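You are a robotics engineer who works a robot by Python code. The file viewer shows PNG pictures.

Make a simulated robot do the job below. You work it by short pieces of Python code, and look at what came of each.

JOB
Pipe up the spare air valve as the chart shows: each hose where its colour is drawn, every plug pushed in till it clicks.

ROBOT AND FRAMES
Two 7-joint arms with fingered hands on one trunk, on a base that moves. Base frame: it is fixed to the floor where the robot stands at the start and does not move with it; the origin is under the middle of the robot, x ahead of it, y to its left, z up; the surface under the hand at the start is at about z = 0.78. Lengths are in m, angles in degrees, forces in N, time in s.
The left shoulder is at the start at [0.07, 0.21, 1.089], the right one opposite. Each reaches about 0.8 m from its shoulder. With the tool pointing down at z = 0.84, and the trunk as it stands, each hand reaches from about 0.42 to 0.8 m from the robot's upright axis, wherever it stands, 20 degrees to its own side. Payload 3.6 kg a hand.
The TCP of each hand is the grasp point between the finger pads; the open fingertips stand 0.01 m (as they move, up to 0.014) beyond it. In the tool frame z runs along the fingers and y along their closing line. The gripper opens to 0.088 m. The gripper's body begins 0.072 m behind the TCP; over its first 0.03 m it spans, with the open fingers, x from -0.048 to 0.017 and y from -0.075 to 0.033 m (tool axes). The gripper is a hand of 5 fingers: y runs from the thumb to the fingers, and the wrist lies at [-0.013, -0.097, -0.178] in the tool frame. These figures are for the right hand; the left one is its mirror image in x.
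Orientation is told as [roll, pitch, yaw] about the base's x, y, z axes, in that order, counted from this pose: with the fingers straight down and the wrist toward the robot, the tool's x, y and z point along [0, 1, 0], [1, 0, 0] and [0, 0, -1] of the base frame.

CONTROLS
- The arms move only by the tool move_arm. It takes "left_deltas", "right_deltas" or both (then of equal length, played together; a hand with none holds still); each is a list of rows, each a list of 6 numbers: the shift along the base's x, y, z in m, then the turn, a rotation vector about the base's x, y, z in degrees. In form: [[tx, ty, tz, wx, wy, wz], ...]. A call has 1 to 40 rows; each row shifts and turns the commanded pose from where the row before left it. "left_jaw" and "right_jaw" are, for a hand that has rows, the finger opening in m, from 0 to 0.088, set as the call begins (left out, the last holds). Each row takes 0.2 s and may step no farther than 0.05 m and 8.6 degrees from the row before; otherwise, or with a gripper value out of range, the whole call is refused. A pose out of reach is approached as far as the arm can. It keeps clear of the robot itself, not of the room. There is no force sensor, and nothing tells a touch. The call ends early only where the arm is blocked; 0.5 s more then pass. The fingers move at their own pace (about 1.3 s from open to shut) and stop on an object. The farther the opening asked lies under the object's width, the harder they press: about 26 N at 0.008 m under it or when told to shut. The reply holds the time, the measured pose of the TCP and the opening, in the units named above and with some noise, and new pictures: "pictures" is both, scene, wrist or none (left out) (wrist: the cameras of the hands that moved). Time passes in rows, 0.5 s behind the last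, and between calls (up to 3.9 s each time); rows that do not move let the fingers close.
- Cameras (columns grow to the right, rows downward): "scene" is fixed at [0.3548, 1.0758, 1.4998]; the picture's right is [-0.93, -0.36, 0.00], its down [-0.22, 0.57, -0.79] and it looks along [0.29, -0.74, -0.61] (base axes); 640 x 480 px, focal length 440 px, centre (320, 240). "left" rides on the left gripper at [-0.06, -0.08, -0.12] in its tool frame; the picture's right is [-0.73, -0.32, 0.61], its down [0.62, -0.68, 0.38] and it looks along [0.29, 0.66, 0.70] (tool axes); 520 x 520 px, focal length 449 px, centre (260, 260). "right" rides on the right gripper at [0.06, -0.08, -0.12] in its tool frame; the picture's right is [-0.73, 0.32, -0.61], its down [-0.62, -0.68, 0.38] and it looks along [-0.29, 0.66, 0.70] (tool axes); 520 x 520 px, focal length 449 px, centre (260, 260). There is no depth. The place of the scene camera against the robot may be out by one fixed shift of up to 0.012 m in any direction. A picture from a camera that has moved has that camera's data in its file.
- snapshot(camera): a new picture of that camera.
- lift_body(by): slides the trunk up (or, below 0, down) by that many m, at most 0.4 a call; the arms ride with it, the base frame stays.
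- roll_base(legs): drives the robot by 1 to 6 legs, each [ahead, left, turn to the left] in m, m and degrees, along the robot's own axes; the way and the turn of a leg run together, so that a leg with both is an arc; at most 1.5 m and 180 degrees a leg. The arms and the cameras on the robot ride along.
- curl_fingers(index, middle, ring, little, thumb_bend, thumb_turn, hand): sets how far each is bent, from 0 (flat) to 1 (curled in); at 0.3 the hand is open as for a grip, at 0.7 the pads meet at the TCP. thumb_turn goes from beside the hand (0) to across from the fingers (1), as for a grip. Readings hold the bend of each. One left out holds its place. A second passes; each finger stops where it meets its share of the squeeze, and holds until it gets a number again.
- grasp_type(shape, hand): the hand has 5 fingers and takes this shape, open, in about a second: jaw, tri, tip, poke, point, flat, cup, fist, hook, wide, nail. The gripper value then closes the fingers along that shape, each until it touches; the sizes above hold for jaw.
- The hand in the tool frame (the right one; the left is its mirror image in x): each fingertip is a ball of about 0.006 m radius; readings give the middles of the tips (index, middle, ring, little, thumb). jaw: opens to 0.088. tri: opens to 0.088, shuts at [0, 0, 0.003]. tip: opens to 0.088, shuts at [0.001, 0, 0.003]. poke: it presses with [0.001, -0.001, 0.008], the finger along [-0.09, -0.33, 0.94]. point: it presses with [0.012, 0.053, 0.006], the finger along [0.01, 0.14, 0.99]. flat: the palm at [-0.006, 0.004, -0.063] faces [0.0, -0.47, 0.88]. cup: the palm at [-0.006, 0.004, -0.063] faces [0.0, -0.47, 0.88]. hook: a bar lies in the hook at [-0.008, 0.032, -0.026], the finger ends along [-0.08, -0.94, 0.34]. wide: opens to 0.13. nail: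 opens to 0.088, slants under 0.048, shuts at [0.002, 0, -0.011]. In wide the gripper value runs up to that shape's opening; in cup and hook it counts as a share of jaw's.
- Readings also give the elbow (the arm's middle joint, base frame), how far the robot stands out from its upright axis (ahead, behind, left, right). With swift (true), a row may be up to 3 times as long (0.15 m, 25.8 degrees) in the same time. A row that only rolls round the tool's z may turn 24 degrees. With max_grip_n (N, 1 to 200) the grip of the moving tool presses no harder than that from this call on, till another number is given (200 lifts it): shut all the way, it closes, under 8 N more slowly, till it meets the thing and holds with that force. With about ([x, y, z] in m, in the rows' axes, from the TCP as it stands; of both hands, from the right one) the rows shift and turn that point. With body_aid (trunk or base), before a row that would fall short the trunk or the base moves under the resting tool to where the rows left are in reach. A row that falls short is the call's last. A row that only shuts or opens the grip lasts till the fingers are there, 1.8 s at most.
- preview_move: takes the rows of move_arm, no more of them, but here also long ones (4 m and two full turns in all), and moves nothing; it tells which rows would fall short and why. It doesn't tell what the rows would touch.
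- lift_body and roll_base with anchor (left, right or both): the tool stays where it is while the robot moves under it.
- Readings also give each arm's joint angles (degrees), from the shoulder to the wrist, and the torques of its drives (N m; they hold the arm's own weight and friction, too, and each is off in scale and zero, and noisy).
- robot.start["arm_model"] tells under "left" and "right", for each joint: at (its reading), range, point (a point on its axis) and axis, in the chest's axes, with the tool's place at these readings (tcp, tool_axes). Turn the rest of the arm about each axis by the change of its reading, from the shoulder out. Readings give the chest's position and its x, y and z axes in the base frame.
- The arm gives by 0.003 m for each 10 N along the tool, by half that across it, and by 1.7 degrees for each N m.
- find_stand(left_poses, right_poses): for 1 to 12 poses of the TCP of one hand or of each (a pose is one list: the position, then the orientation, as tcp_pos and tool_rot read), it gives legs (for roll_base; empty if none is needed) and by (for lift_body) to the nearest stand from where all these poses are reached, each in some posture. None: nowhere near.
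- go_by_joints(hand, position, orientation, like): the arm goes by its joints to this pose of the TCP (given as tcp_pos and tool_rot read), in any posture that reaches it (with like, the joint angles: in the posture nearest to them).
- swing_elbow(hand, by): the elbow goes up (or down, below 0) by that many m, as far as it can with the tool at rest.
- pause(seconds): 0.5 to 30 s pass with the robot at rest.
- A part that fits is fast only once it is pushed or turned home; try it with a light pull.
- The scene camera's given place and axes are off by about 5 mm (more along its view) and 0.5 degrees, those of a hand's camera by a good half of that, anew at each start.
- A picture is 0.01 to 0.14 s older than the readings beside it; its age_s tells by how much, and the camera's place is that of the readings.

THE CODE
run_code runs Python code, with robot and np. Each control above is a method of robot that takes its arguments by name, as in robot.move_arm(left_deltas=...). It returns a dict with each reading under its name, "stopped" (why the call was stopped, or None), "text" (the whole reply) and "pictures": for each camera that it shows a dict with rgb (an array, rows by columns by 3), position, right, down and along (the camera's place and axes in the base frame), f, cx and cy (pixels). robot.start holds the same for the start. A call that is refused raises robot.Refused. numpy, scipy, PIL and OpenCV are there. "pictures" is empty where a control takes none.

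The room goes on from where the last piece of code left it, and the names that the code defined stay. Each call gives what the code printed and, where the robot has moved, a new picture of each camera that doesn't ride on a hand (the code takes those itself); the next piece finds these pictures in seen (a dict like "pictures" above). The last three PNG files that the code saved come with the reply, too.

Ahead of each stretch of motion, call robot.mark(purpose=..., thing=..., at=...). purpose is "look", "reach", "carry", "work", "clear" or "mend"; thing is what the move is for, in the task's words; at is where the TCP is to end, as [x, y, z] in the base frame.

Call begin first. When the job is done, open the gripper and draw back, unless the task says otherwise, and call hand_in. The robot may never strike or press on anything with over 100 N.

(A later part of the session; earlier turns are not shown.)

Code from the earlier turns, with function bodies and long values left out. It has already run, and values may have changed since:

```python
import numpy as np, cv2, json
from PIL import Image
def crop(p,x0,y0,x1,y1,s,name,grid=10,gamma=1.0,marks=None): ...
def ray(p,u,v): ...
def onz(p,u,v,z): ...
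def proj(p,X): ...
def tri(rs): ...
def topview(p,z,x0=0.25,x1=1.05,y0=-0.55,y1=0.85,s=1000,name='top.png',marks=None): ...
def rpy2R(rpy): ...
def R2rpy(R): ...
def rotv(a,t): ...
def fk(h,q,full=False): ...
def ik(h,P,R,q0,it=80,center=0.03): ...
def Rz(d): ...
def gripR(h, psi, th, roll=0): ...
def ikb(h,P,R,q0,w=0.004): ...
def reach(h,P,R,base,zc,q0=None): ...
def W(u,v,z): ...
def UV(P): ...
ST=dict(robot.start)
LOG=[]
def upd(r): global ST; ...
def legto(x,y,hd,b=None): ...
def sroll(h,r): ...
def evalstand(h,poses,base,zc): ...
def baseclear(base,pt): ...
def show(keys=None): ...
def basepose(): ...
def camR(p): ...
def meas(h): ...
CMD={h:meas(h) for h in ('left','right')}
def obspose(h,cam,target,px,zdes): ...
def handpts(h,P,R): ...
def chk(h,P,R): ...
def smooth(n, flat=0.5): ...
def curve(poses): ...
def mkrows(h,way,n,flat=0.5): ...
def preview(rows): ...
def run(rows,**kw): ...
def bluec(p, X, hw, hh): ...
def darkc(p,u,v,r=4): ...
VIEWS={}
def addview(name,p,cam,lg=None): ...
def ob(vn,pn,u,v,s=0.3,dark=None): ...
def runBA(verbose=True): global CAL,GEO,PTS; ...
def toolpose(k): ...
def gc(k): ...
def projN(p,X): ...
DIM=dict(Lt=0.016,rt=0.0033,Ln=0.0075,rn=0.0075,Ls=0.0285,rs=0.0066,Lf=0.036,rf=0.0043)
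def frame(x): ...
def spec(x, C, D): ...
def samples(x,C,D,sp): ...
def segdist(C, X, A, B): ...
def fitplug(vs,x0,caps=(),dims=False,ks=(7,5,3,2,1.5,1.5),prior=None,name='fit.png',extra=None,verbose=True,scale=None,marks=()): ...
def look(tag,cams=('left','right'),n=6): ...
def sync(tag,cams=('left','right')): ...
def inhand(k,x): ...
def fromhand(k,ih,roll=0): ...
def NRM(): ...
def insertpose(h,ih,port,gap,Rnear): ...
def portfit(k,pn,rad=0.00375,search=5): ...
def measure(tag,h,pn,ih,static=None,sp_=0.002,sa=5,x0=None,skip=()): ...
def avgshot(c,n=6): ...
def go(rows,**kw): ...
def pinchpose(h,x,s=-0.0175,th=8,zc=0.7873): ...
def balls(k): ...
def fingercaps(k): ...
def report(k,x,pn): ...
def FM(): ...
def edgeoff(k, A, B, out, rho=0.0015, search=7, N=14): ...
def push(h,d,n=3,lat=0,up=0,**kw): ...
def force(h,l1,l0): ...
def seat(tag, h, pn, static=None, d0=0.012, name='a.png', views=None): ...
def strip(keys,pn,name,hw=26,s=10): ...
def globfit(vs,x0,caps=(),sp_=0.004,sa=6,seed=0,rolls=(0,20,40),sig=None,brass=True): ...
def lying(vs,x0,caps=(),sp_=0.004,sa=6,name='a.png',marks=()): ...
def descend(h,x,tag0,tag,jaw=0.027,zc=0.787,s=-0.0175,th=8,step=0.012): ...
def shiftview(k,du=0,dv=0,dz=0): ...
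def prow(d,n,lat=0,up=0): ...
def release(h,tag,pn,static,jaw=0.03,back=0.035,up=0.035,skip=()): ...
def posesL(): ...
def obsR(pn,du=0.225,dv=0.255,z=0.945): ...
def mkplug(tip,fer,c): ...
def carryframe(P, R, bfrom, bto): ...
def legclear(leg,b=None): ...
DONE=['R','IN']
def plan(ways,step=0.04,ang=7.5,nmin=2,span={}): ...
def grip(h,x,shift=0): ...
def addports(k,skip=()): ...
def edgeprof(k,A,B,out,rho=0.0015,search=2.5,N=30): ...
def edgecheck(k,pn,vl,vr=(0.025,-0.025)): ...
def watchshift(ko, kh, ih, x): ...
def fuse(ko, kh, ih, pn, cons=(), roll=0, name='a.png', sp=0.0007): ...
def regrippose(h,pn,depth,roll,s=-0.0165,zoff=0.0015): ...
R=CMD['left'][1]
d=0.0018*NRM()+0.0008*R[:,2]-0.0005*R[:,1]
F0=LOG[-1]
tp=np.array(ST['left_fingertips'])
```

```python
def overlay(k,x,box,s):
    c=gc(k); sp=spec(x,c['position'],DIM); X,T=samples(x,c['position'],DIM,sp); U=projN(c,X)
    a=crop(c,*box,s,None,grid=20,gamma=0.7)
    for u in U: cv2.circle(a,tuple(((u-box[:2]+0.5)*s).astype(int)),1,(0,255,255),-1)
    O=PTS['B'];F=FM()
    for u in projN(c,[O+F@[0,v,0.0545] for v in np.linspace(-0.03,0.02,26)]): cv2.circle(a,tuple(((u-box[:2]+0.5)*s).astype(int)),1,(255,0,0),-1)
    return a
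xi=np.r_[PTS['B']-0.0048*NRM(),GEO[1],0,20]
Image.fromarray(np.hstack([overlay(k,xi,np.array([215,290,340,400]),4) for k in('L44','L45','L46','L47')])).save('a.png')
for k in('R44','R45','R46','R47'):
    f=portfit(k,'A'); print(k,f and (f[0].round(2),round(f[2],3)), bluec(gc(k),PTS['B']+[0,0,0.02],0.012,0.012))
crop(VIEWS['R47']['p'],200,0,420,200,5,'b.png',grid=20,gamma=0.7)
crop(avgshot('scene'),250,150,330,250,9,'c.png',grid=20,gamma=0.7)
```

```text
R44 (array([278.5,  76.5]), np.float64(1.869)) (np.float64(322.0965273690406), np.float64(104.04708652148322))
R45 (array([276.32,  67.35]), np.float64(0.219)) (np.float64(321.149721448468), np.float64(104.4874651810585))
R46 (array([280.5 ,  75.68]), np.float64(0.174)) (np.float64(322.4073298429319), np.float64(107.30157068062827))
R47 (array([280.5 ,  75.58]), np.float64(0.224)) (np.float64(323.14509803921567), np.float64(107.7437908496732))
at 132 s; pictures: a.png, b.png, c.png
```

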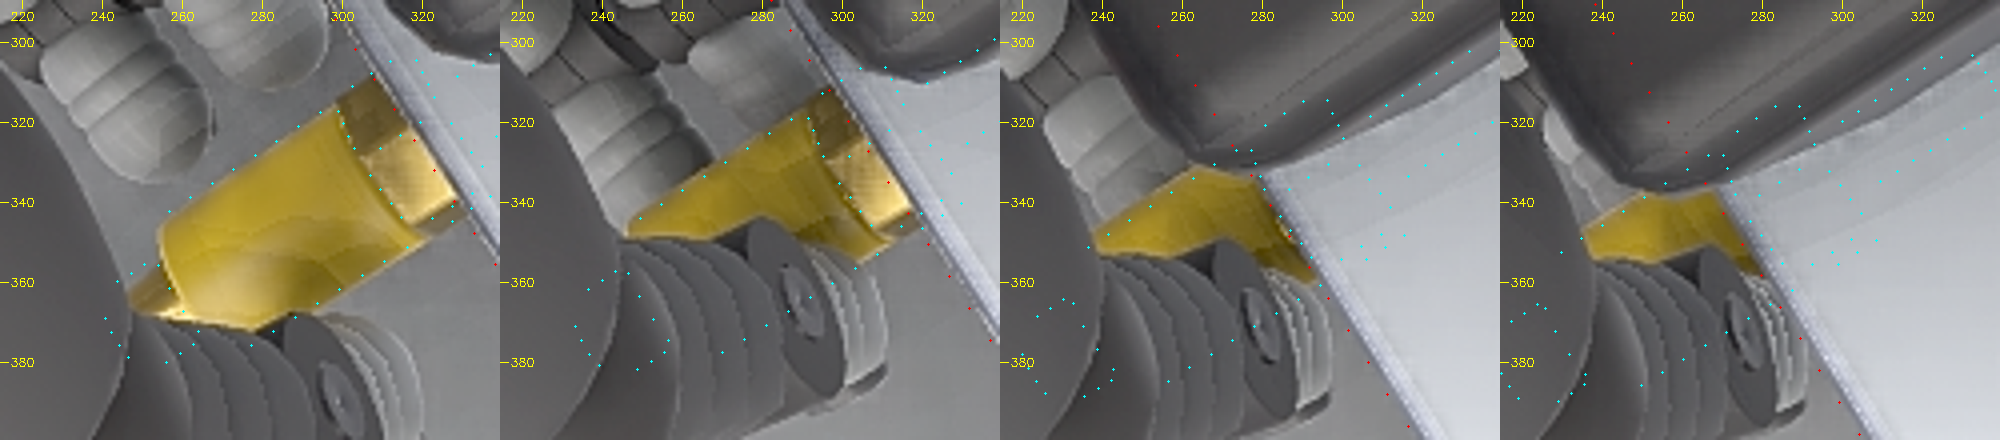

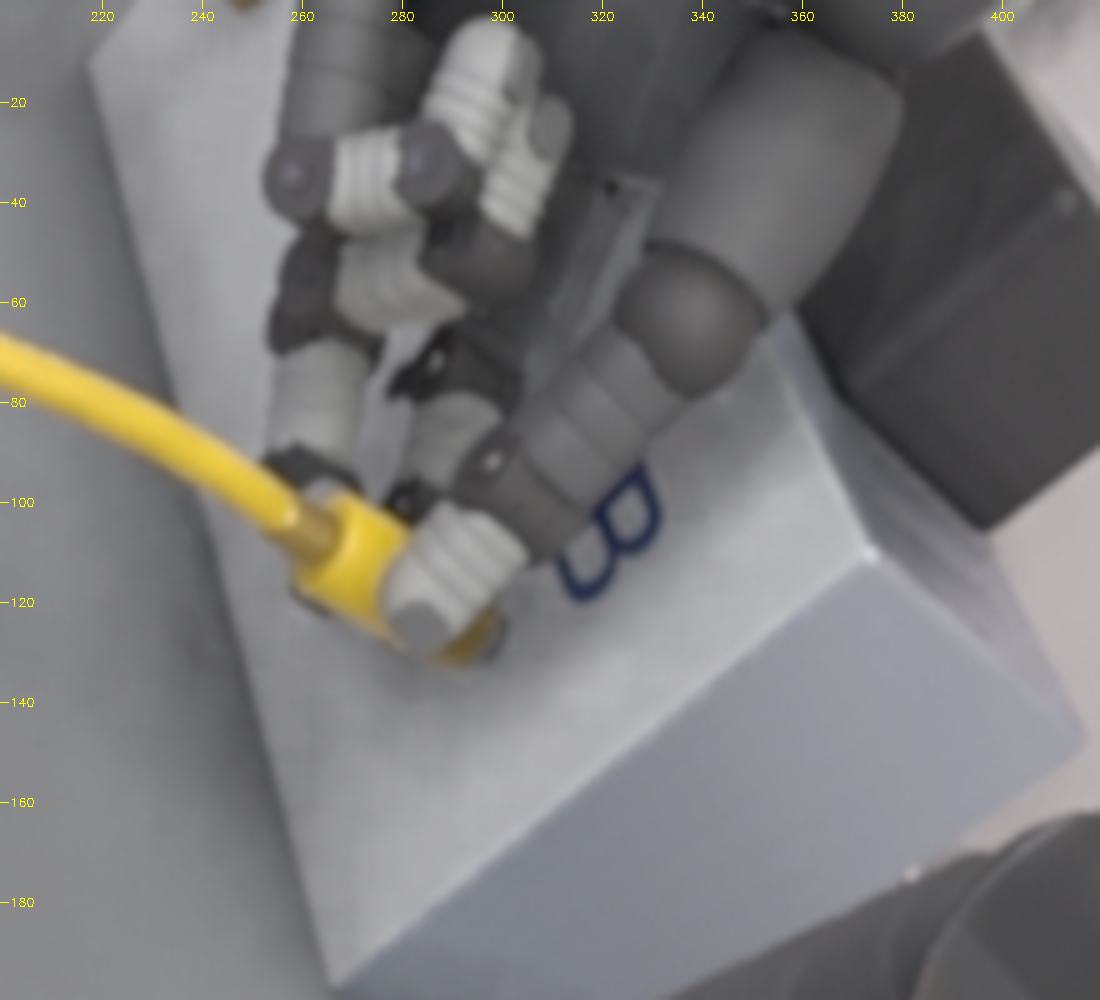

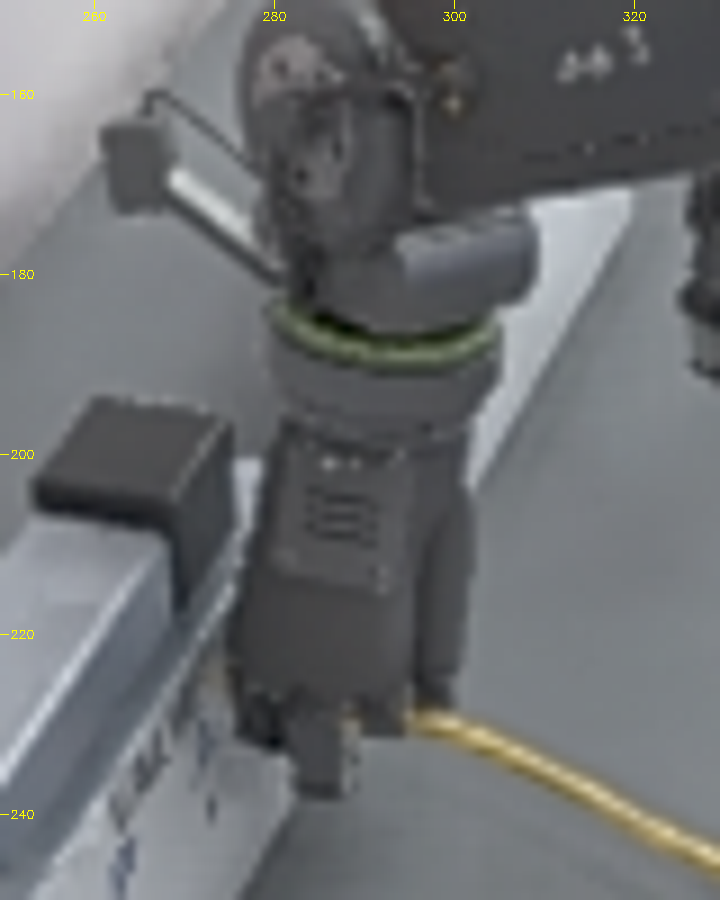

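```python
r=run({'left':prow(0.0,3,lat=-0.0035,up=0.002)}); print('force',force('left',LOG[-1],F0).round(1)); show(['left_fingertips'])
look('48'); VIEWS['R48']['P'],VIEWS['R48']['R']=toolpose('R35')
strip(['R46','R47','R48'],'B','a.png',hw=36,s=7)
Image.fromarray(np.hstack([overlay(k,xi,np.array([215,290,340,400]),4) for k in('L47','L48')])).save('b.png')
```

```text
left t 132.9 tcp [0.7785 0.2274 0.8282] err mm [-7.3  4.4 -1.6] deg [-0.1   0.95  0.84] q [64.7, 52.7, -92.5, 64.1, 75.2, -62.2, 128.7] gap 0.0072
force [18.4 -8.3  7.9]
left_fingertips [[-0.0071, 0.0119, 0.004], [0.0092, 0.0121, 0.0035], [0.0213, -0.005, -0.0539], [0.0299, -0.0058, -0.0567], [0.0062, -0.0085, 0.0007]]
at 133 s; pictures: scene, a.png, b.png
```

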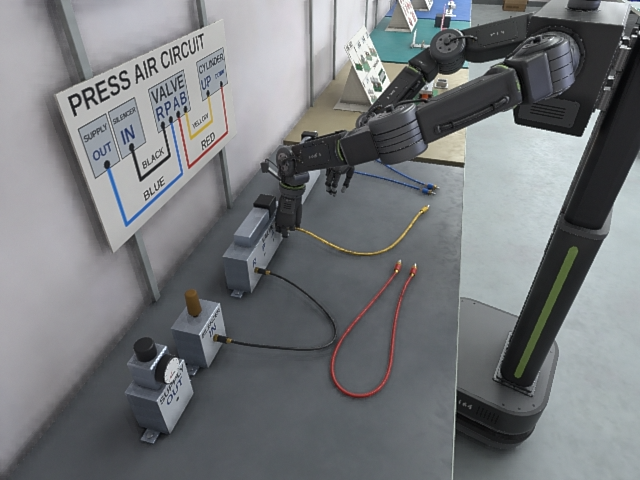

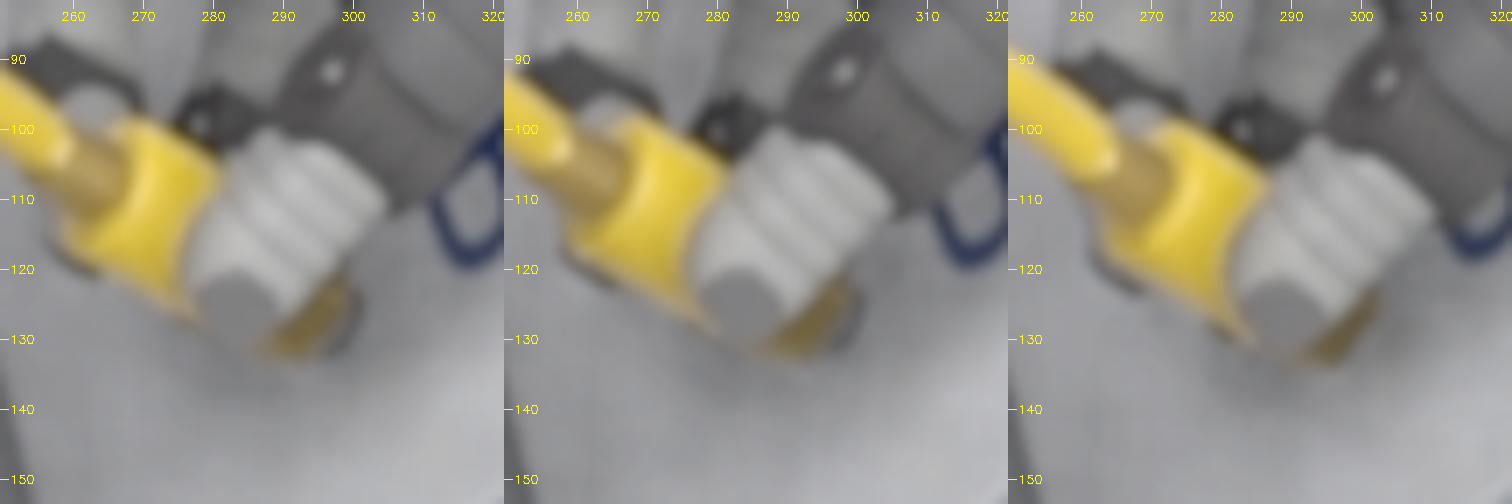

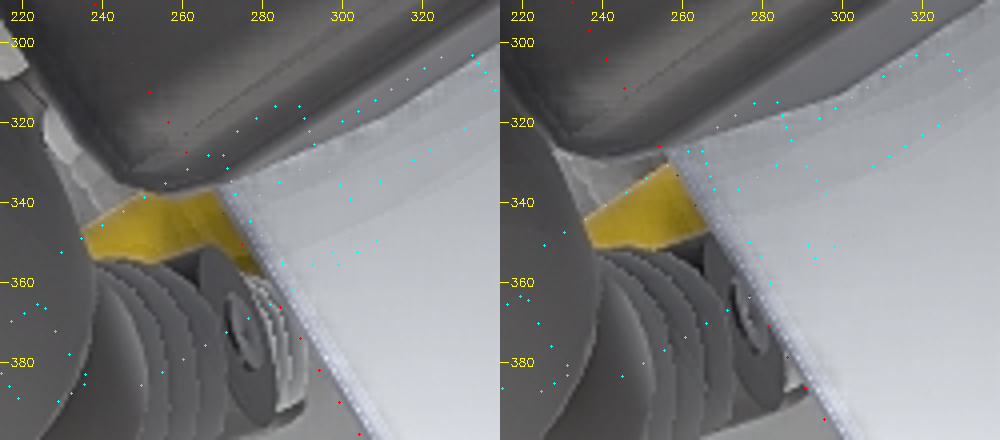

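```python
r=run({'left':prow(0.0025,2)}); print('force',force('left',LOG[-1],F0).round(1)); show(['left_fingertips'])
look('49'); VIEWS['R49']['P'],VIEWS['R49']['R']=toolpose('R35')
r=run({'left':prow(-0.0175,5,lat=0.007,up=-0.0035)}); print('force',force('left',LOG[-1],F0).round(1)); show(['left_fingertips'])
look('50'); VIEWS['R50']['P'],VIEWS['R50']['R']=toolpose('R35')
strip(['R45','R48','R49','R50'],'B','a.png',hw=36,s=6)
```

```text
left t 133.7 tcp [0.779  0.2272 0.8283] err mm [-9.2  3.9 -1.5] deg [-0.    0.96  0.84] q [64.6, 52.3, -92.4, 63.3, 75.4, -62.3, 128.4] gap 0.0073
force [22.6 -8.2  5.9]
left_fingertips [[-0.0071, 0.0119, 0.004], [0.0092, 0.0121, 0.0035], [0.0213, -0.005, -0.0539], [0.0299, -0.0058, -0.0567], [0.0062, -0.0085, 0.0007]]
left t 135.3 tcp [0.7735 0.2287 0.8268] err mm [3.3 0.1 0.5] deg [-0.3  -0.03  0.29] q [63.9, 55.5, -92.2, 68.6, 73.6, -61.0, 130.7] gap 0.0056
force [-6.4 -0.8  0.9]
left_fingertips [[-0.0088, 0.0114, 0.0037], [0.0035, 0.0105, 0.0033], [0.0214, -0.0044, -0.0549], [0.0313, -0.005, -0.0584], [0.0012, -0.0092, 0.0023]]
at 135 s; pictures: scene, a.png
```

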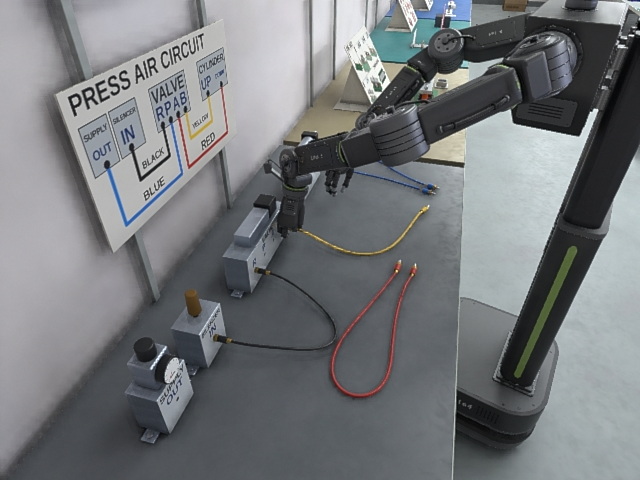

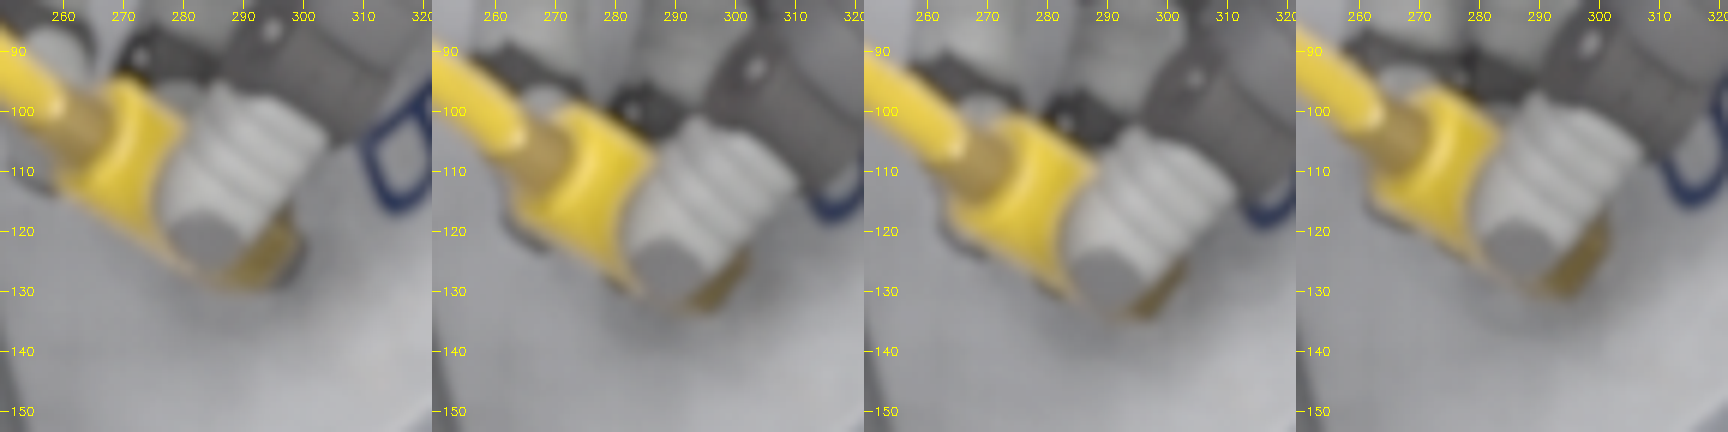

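```python
P,R=CMD['left']; DONE.append('B')
robot.mark(purpose='clear',thing='yellow hose plug in valve port B',at=list(map(float,P-R[:,2]*0.035-0.035*NRM())))
release('left','51','B','R35',skip=DONE)
S=avgshot('scene',8); addview('S2',S,'scene'); c=gc('S2'); crop(S,380,170,450,285,7,'b.png')
```

```text
left t 138.3 tcp [0.7284 0.2418 0.8562] err mm [-0.5 -0.4 -0.1] deg [-0.21  0.07  0.34] q [64.5, 66.2, -91.7, 84.6, 70.8, -63.7, 136.0] gap 0.0308
L51 P [279.57  57.5 ] off [-2.71 -0.44] res 0.127 con 0.68
L51 A [359.75 167.34] off [-2.08  0.5 ] res 0.125 con 0.64
R51 A [279.19  73.05] off [-0.23 -0.61] res 0.05 con 0.75
glob [1.97, 1.9, 1.88]
plug [ 0.7889  0.2305  0.8251  4.6059  1.0957 20.9686] sd [0.06 0.06 0.19] [0.2 0.5 1.5] cost 47.2 n [57, 61] 
tip in 13.11 left 0.48 up -0.30 mm; yaw -0.7 pitch 1.1;  [s -50.0 dy -19.6 out 32.5] [s -65.7 dy -20.2 out 32.3] [s -58.1 dy 23.6 out 33.6] inhand [-53.5  -0.3  43.7] [-0.991 -0.026  0.129]
at 138 s; pictures: scene, a.png, b.png
```

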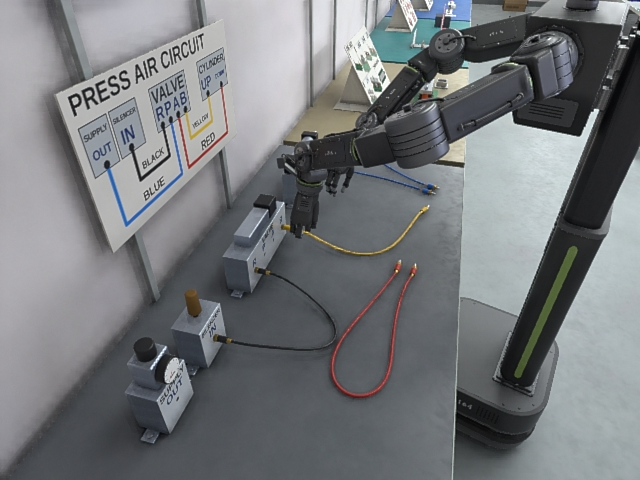

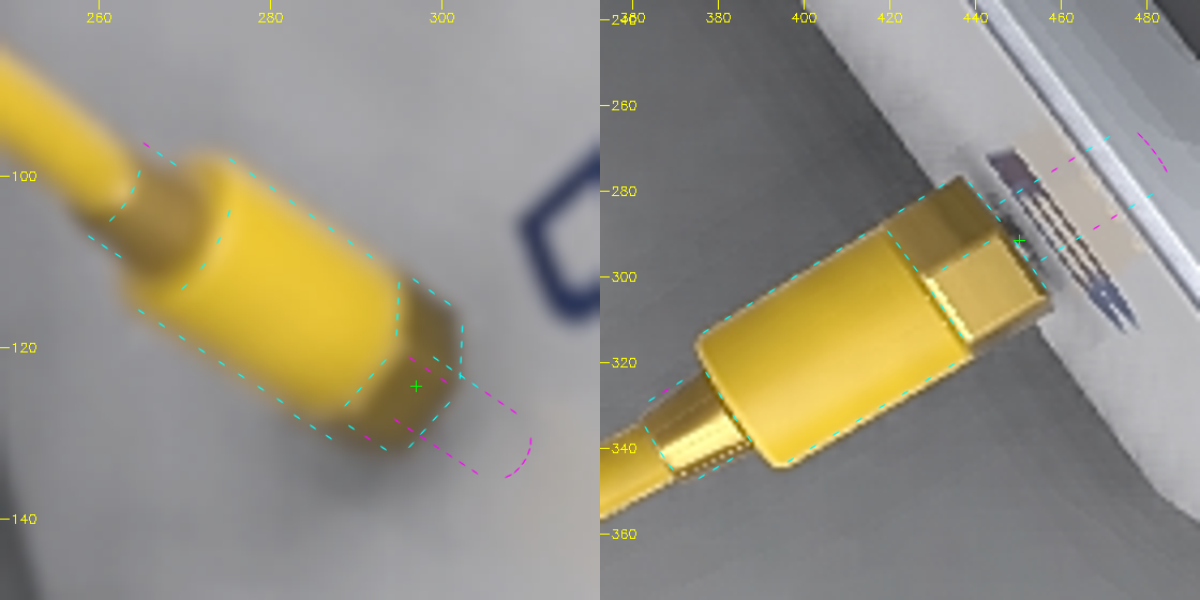

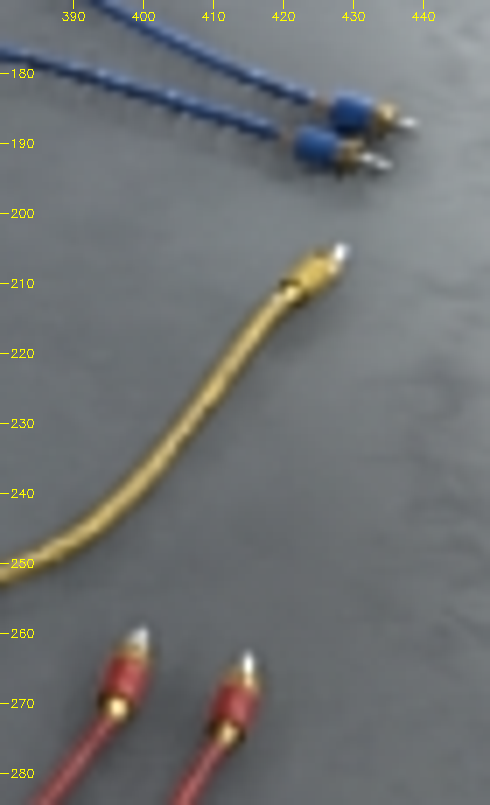

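```python
t=[]
for k,pn in(('R23','R'),('R31','IN'),('L51','B')):
    u=projN(gc(k),PTS[pn])[0].round().astype(int); t.append(crop(VIEWS[k]['p'],u[0]-28,u[1]-28,u[0]+28,u[1]+28,9,None,grid=10,gamma=0.8)); print(k,FM().T@(gc(k)['position']-PTS[pn]))
Image.fromarray(np.hstack(t)).save('a.png')
crop(VIEWS['L51']['p'],0,0,520,520,2,'b.png',grid=40)
```

```text
R23 [-0.0137 -0.0162  0.1797]
R31 [-0.0244 -0.0598  0.173 ]
L51 [-0.0181  0.0148  0.1833]
at 138 s; pictures: a.png, b.png
```

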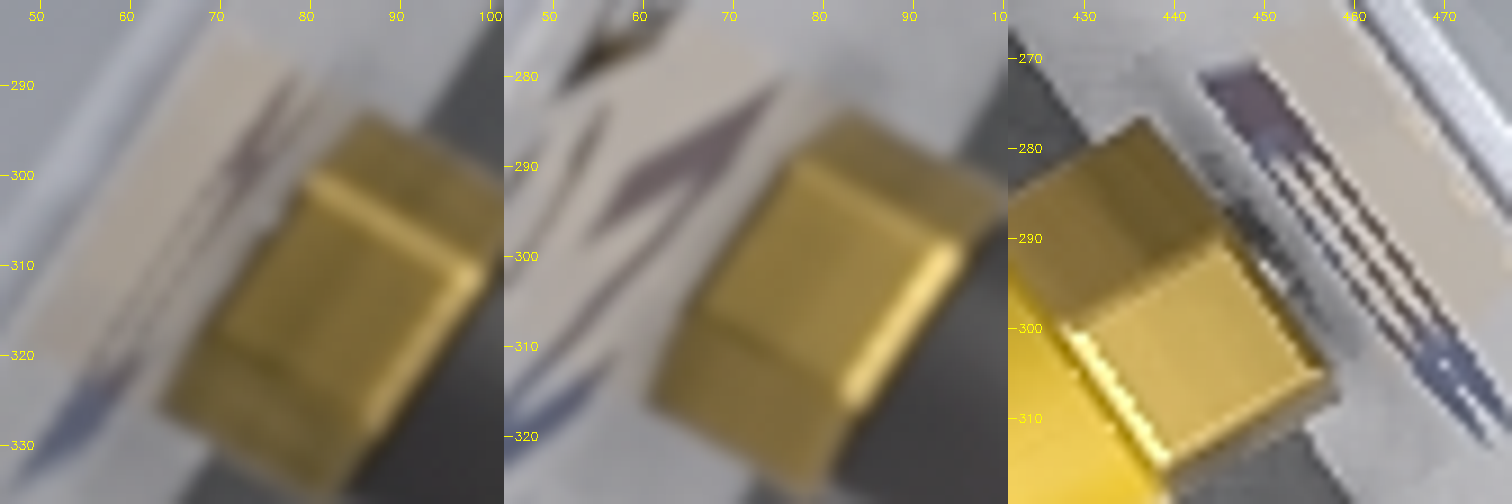

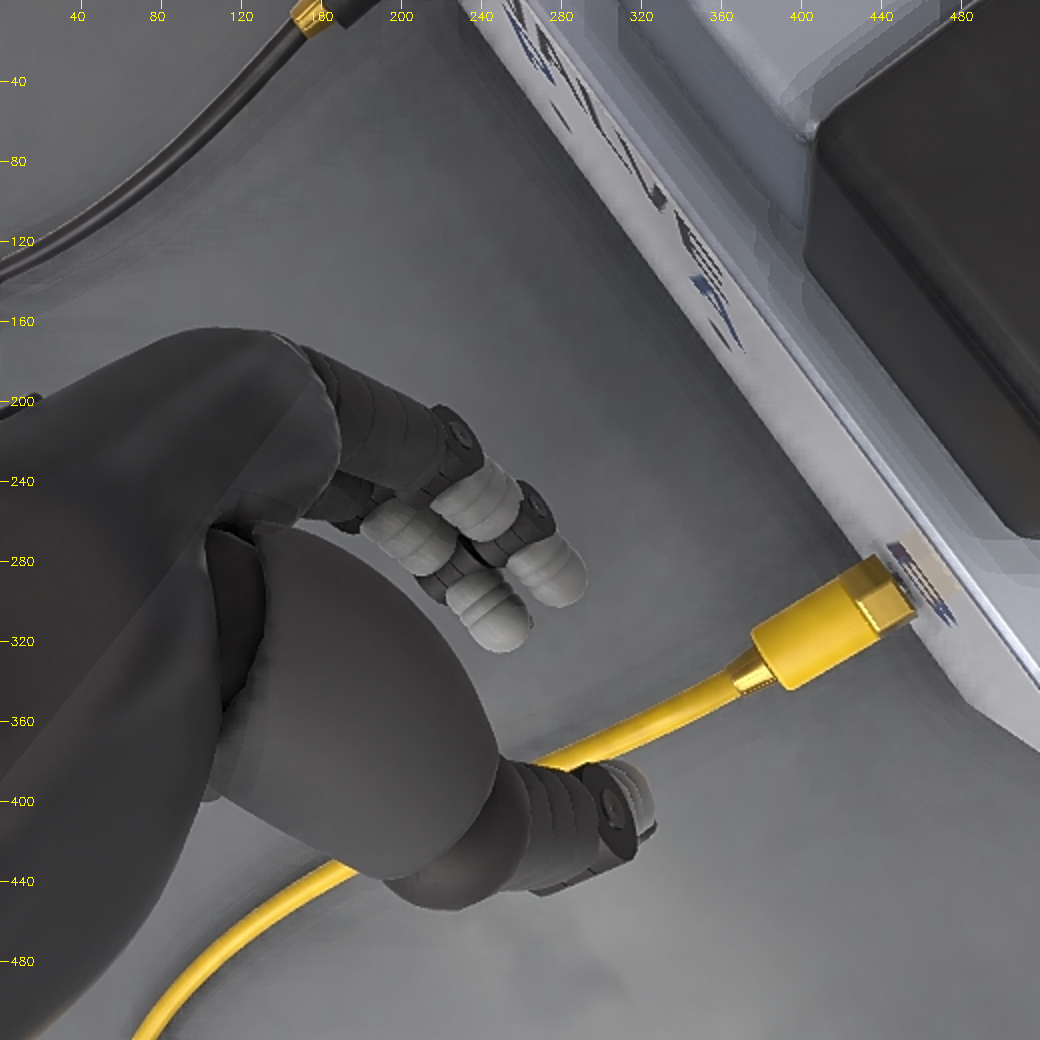

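```python
sync('51',('left',))
Pn,Rn=regrippose('left','B',0.0131,-30,s=-0.0185,zoff=0.002)
robot.mark(purpose='mend',thing='yellow hose plug in valve port B',at=list(map(float,Pn)))
r=go(plan({'left':[(Pn-Rn[:,2]*0.016-0.004*NRM(),Rn),(Pn,Rn)]},step=0.014),left_jaw=0.025); show(['left_fingertips']); F0=LOG[-1]
look('52'); VIEWS['R52']['P'],VIEWS['R52']['R']=toolpose('R35')
xi=np.r_[PTS['B']-0.0009*NRM(),GEO[1],0,20]; report('L52',xi,'B')
Image.fromarray(overlay('L52',xi,np.array([200,260,360,420]),5)).save('a.png')
```

```text
left t 139.9 tcp [0.7703 0.2299 0.8273] err mm [ 0.2 -0.   0.4] deg [-0.19 -0.1   0.13] q [63.6, 55.6, -92.2, 68.6, 73.4, -60.6, 130.6] gap 0.0261
left_fingertips [[-0.0065, 0.0177, 0.0042], [0.0064, 0.0178, 0.003], [0.0214, -0.0051, -0.0468], [0.0301, -0.0069, -0.0517], [0.0002, -0.0185, 0.0016]]
tip in 13.10 left -0.00 up 0.00 mm; yaw 0.0 pitch 0.0;  [s -11.5 dy -18.1 out -0.7] [s -24.5 dy -18.2 out -1.3] [s -18.5 dy 18.1 out 0.9] inhand [-18.   -0.4   5.1] [-0.99  -0.002  0.141]
at 140 s; pictures: scene, a.png
```

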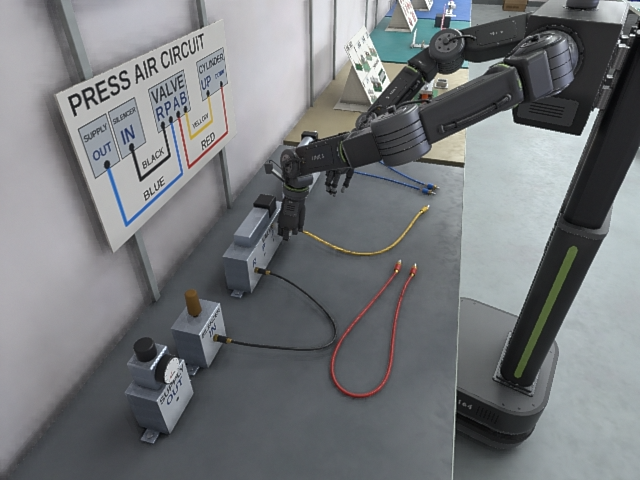

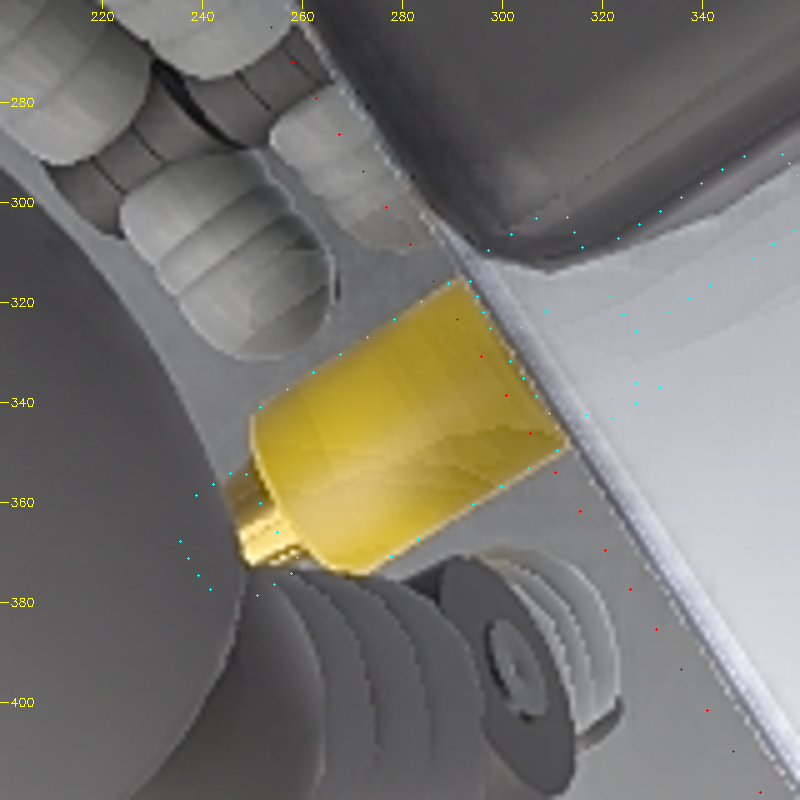

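```python
def trow(h,d,n,thumb=0):
    v=NRM()*d-CMD[h][1][:,1]*thumb; return [list(map(float,np.r_[v*t,0,0,0])) for t in np.diff(np.r_[0,smooth(n)])]
r=run({'left':[[0]*6]},left_jaw=0.0,max_grip_n=20); show(['left_fingertips']); F0=LOG[-1]
look('53'); VIEWS['R53']['P'],VIEWS['R53']['R']=toolpose('R35')
robot.mark(purpose='work',thing='push yellow hose plug home in valve port B',at=list(map(float,CMD['left'][0]+0.004*NRM())))
r=run({'left':trow('left',0.0125,5,thumb=0.0035)}); print('force',force('left',LOG[-1],F0).round(1)); show(['left_fingertips'])
look('54'); VIEWS['R54']['P'],VIEWS['R54']['R']=toolpose('R35')
strip(['R51','R53','R54'],'B','a.png',hw=36,s=7)
print(FM().T@(toolpose('L54')[0]-PTS['B']))
```

```text
left t 141.6 tcp [0.7701 0.2296 0.8272] err mm [ 0.  -0.3  0.3] deg [-0.09 -0.1   0.13] q [63.6, 55.6, -92.3, 68.7, 73.3, -60.6, 130.8] gap 0.009
left_fingertips [[-0.0067, 0.0102, 0.0031], [0.0083, 0.0099, 0.0035], [0.0219, -0.0065, -0.0517], [0.0302, -0.0078, -0.0571], [-0.0009, -0.0111, 0.0015]]
left t 143.1 tcp [0.777  0.2317 0.8279] err mm [-5.8  3.6 -0.7] deg [0.05 0.53 0.28] q [63.8, 53.3, -91.7, 64.5, 74.5, -61.6, 128.4] gap 0.009
force [17.9 -4.2  3.7]
left_fingertips [[-0.0067, 0.0102, 0.0031], [0.0083, 0.0099, 0.0035], [0.0217, -0.0052, -0.055], [0.03, -0.0048, -0.059], [0.0036, -0.0109, 0.0005]]
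[-0.0131  0.0024  0.0025]
at 143 s; pictures: scene, a.png
```

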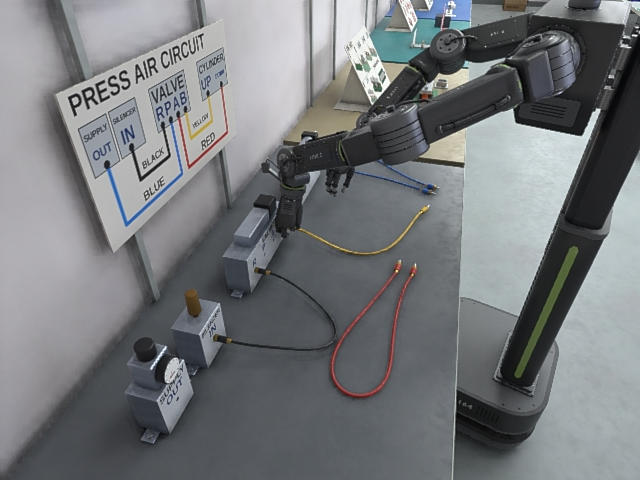

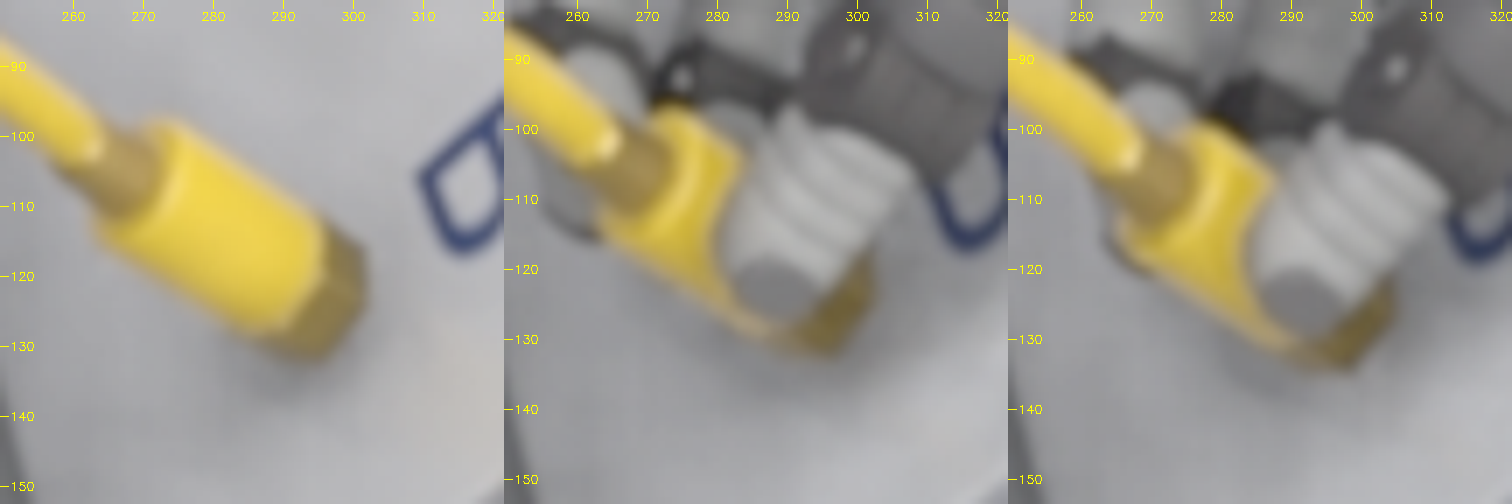

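```python
import inspect
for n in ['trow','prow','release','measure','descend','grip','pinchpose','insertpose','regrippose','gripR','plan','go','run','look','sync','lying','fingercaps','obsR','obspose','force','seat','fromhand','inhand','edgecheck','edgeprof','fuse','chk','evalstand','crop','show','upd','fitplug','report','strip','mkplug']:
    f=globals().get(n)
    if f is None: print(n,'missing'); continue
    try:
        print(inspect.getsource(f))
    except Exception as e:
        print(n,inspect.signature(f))
print(LOG[-1].keys())
print(force('left',LOG[-1],F0))
```

```text
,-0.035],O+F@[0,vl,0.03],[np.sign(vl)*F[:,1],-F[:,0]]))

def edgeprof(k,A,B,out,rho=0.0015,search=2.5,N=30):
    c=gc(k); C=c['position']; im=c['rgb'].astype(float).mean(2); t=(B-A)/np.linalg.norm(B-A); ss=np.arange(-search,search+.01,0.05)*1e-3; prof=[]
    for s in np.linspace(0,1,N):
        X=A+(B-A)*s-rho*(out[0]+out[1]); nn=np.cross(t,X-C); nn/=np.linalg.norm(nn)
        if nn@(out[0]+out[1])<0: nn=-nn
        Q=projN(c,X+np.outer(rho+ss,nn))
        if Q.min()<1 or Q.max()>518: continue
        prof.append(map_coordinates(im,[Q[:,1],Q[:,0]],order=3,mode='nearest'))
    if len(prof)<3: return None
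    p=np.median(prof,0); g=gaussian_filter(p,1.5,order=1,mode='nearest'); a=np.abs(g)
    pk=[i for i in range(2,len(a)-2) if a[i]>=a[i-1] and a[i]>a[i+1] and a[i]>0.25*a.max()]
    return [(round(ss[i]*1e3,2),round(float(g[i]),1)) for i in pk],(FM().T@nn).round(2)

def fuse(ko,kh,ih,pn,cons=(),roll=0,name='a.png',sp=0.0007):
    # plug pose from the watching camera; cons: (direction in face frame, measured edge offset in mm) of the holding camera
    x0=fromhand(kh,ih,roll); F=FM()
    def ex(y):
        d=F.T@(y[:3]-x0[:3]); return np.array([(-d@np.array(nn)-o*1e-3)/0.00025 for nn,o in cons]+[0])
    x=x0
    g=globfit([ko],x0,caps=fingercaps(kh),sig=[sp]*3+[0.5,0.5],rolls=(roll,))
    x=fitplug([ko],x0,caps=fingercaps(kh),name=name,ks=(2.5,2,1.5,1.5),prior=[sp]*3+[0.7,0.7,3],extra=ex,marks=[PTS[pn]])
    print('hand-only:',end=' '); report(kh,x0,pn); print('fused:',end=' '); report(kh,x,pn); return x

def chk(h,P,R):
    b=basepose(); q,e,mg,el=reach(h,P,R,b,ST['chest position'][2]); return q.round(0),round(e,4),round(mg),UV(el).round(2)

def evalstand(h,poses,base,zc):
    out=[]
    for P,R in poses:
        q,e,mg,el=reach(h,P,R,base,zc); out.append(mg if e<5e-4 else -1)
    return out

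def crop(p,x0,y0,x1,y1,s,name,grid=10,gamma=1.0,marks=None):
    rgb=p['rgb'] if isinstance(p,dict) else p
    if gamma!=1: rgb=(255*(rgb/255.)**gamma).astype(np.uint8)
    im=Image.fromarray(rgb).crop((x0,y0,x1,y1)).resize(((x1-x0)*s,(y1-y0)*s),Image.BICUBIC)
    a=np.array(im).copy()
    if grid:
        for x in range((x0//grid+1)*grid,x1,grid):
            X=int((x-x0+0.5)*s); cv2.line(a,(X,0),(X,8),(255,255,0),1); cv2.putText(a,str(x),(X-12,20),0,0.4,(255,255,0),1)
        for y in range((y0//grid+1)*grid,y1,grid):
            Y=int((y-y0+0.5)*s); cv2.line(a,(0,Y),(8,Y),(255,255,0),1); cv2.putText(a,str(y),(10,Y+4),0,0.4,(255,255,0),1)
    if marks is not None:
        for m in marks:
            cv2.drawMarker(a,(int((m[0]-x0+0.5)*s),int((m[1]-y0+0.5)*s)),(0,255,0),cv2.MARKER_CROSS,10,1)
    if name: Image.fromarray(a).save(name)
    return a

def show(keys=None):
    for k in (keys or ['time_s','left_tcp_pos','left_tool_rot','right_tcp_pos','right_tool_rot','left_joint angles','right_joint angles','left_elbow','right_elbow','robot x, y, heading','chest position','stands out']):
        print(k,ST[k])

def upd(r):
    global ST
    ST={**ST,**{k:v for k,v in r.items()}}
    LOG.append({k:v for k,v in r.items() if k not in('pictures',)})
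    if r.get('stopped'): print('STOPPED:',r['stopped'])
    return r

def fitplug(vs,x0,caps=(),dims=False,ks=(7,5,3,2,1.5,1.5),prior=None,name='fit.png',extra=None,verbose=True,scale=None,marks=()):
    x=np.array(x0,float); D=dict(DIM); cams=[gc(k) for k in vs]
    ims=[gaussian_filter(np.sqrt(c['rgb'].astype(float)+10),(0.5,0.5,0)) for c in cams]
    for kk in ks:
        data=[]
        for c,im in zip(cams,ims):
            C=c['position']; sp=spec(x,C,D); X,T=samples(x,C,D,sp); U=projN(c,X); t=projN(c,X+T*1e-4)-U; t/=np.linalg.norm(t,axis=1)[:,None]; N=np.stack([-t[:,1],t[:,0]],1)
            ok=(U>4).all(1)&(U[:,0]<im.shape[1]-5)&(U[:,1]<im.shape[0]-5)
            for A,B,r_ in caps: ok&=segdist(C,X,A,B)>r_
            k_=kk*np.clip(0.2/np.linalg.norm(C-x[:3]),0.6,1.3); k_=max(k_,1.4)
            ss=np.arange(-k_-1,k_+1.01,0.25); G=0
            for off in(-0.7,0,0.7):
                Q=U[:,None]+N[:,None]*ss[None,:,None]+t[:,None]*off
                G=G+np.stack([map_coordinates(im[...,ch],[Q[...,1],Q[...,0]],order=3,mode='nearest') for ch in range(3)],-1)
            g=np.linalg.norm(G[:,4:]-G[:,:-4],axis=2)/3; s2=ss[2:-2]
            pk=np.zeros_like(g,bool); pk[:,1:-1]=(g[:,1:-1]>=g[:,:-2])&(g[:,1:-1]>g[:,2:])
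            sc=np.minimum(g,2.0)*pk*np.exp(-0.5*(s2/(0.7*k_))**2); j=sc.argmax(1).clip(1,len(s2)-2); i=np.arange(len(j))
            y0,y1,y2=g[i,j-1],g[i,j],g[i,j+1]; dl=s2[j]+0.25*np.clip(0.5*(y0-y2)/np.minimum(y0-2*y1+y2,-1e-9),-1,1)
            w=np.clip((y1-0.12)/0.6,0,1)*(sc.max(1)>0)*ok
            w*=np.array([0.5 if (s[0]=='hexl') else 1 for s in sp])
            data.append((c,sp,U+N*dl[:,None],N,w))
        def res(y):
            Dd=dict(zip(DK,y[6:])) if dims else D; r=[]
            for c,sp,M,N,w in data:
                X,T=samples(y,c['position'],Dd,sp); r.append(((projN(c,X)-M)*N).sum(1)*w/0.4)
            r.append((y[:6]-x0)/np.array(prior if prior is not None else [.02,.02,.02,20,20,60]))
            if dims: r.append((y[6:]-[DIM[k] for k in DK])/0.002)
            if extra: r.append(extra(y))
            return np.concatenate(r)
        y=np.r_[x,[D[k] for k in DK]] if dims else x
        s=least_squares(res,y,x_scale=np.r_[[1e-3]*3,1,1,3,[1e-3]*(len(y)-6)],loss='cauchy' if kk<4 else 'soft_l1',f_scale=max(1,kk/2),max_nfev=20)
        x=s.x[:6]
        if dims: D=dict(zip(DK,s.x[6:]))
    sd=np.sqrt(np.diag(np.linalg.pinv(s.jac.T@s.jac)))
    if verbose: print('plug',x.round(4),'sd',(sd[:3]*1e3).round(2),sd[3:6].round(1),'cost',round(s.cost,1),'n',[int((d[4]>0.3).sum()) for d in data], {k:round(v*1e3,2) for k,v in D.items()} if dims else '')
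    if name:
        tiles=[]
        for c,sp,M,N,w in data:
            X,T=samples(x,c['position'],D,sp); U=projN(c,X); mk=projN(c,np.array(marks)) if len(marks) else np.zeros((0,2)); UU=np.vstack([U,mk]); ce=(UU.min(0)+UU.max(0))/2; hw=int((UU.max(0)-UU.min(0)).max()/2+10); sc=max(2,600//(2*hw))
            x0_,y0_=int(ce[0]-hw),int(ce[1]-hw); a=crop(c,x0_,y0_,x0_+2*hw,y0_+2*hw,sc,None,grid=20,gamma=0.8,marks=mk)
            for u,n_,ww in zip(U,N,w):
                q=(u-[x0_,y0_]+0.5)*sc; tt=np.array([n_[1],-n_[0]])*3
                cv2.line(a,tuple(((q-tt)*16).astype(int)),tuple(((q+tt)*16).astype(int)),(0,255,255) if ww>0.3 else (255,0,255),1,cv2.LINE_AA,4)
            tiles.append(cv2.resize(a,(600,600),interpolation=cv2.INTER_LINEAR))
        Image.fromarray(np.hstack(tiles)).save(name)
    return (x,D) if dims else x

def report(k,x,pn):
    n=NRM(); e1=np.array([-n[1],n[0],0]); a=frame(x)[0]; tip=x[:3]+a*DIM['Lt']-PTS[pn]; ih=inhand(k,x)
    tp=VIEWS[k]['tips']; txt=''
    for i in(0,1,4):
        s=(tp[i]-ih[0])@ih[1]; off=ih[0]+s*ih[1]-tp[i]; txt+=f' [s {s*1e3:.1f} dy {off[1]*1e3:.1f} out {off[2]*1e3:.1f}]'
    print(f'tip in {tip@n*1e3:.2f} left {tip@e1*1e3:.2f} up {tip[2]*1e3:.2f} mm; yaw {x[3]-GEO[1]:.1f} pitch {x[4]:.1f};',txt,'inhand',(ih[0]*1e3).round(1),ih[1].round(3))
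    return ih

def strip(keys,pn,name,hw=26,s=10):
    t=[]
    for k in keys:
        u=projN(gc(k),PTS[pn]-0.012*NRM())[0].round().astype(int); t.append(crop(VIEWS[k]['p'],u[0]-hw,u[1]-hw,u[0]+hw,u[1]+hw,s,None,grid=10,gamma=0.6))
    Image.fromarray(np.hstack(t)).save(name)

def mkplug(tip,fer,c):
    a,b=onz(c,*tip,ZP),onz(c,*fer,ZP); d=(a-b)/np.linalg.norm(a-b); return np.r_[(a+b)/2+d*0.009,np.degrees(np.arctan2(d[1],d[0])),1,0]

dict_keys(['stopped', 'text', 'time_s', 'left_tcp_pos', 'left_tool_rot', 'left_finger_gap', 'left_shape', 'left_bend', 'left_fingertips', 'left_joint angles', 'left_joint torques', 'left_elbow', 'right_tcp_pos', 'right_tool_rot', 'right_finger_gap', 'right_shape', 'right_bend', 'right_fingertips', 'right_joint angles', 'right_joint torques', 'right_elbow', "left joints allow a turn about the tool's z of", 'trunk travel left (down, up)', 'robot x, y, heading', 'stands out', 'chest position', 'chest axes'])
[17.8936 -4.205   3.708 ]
at 143 s; pictures: none, as the robot has not moved
```

```python
robot.mark(purpose='work',thing='yellow plug in valve port B: light pull check',at=[float(v) for v in CMD['left'][0]-NRM()*0.0145])
r=run({'left':trow('left',-0.0145,4,thumb=-0.0035)})
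print(force('left',LOG[-1],F0)); show(['left_fingertips'])
x,ih=seat('55','left','B','R35',d0=0.0138)
strip(['R53','R54','R55'] if 'R53' in VIEWS else ['R54','R55'],'B','b.png')
```

```text
left t 144.4 tcp [0.7731 0.2295 0.8281] err mm [ 5.  -0.2  1.2] deg [ 0.02 -0.26  0.23] q [63.3, 55.9, -91.6, 69.3, 72.6, -60.9, 131.2] gap 0.0089
[-8.2536 -1.7114  0.1863]
left_fingertips [[-0.0083, 0.0098, 0.0034], [0.007, 0.01, 0.0033], [0.0214, -0.004, -0.0554], [0.0315, -0.0036, -0.0594], [-0.0003, -0.0112, 0.0013]]
glob [0.78, 0.77, 0.76]
plug [ 0.7886  0.2299  0.8262  2.7535 -0.2813 13.8941] sd [0.34 0.32 0.23] [0.7 0.5 3.3] cost 16.3 n [44] 
tip in 12.76 left -0.53 up 0.48 mm; yaw -2.6 pitch -0.3;  [s -8.6 dy -10.1 out -0.1] [s -23.7 dy -9.7 out -2.6] [s -16.0 dy 11.2 out 0.7] inhand [-16.4  -0.6   4.8] [-0.984 -0.038  0.172]
at 144 s; pictures: scene, a.png, b.png
```

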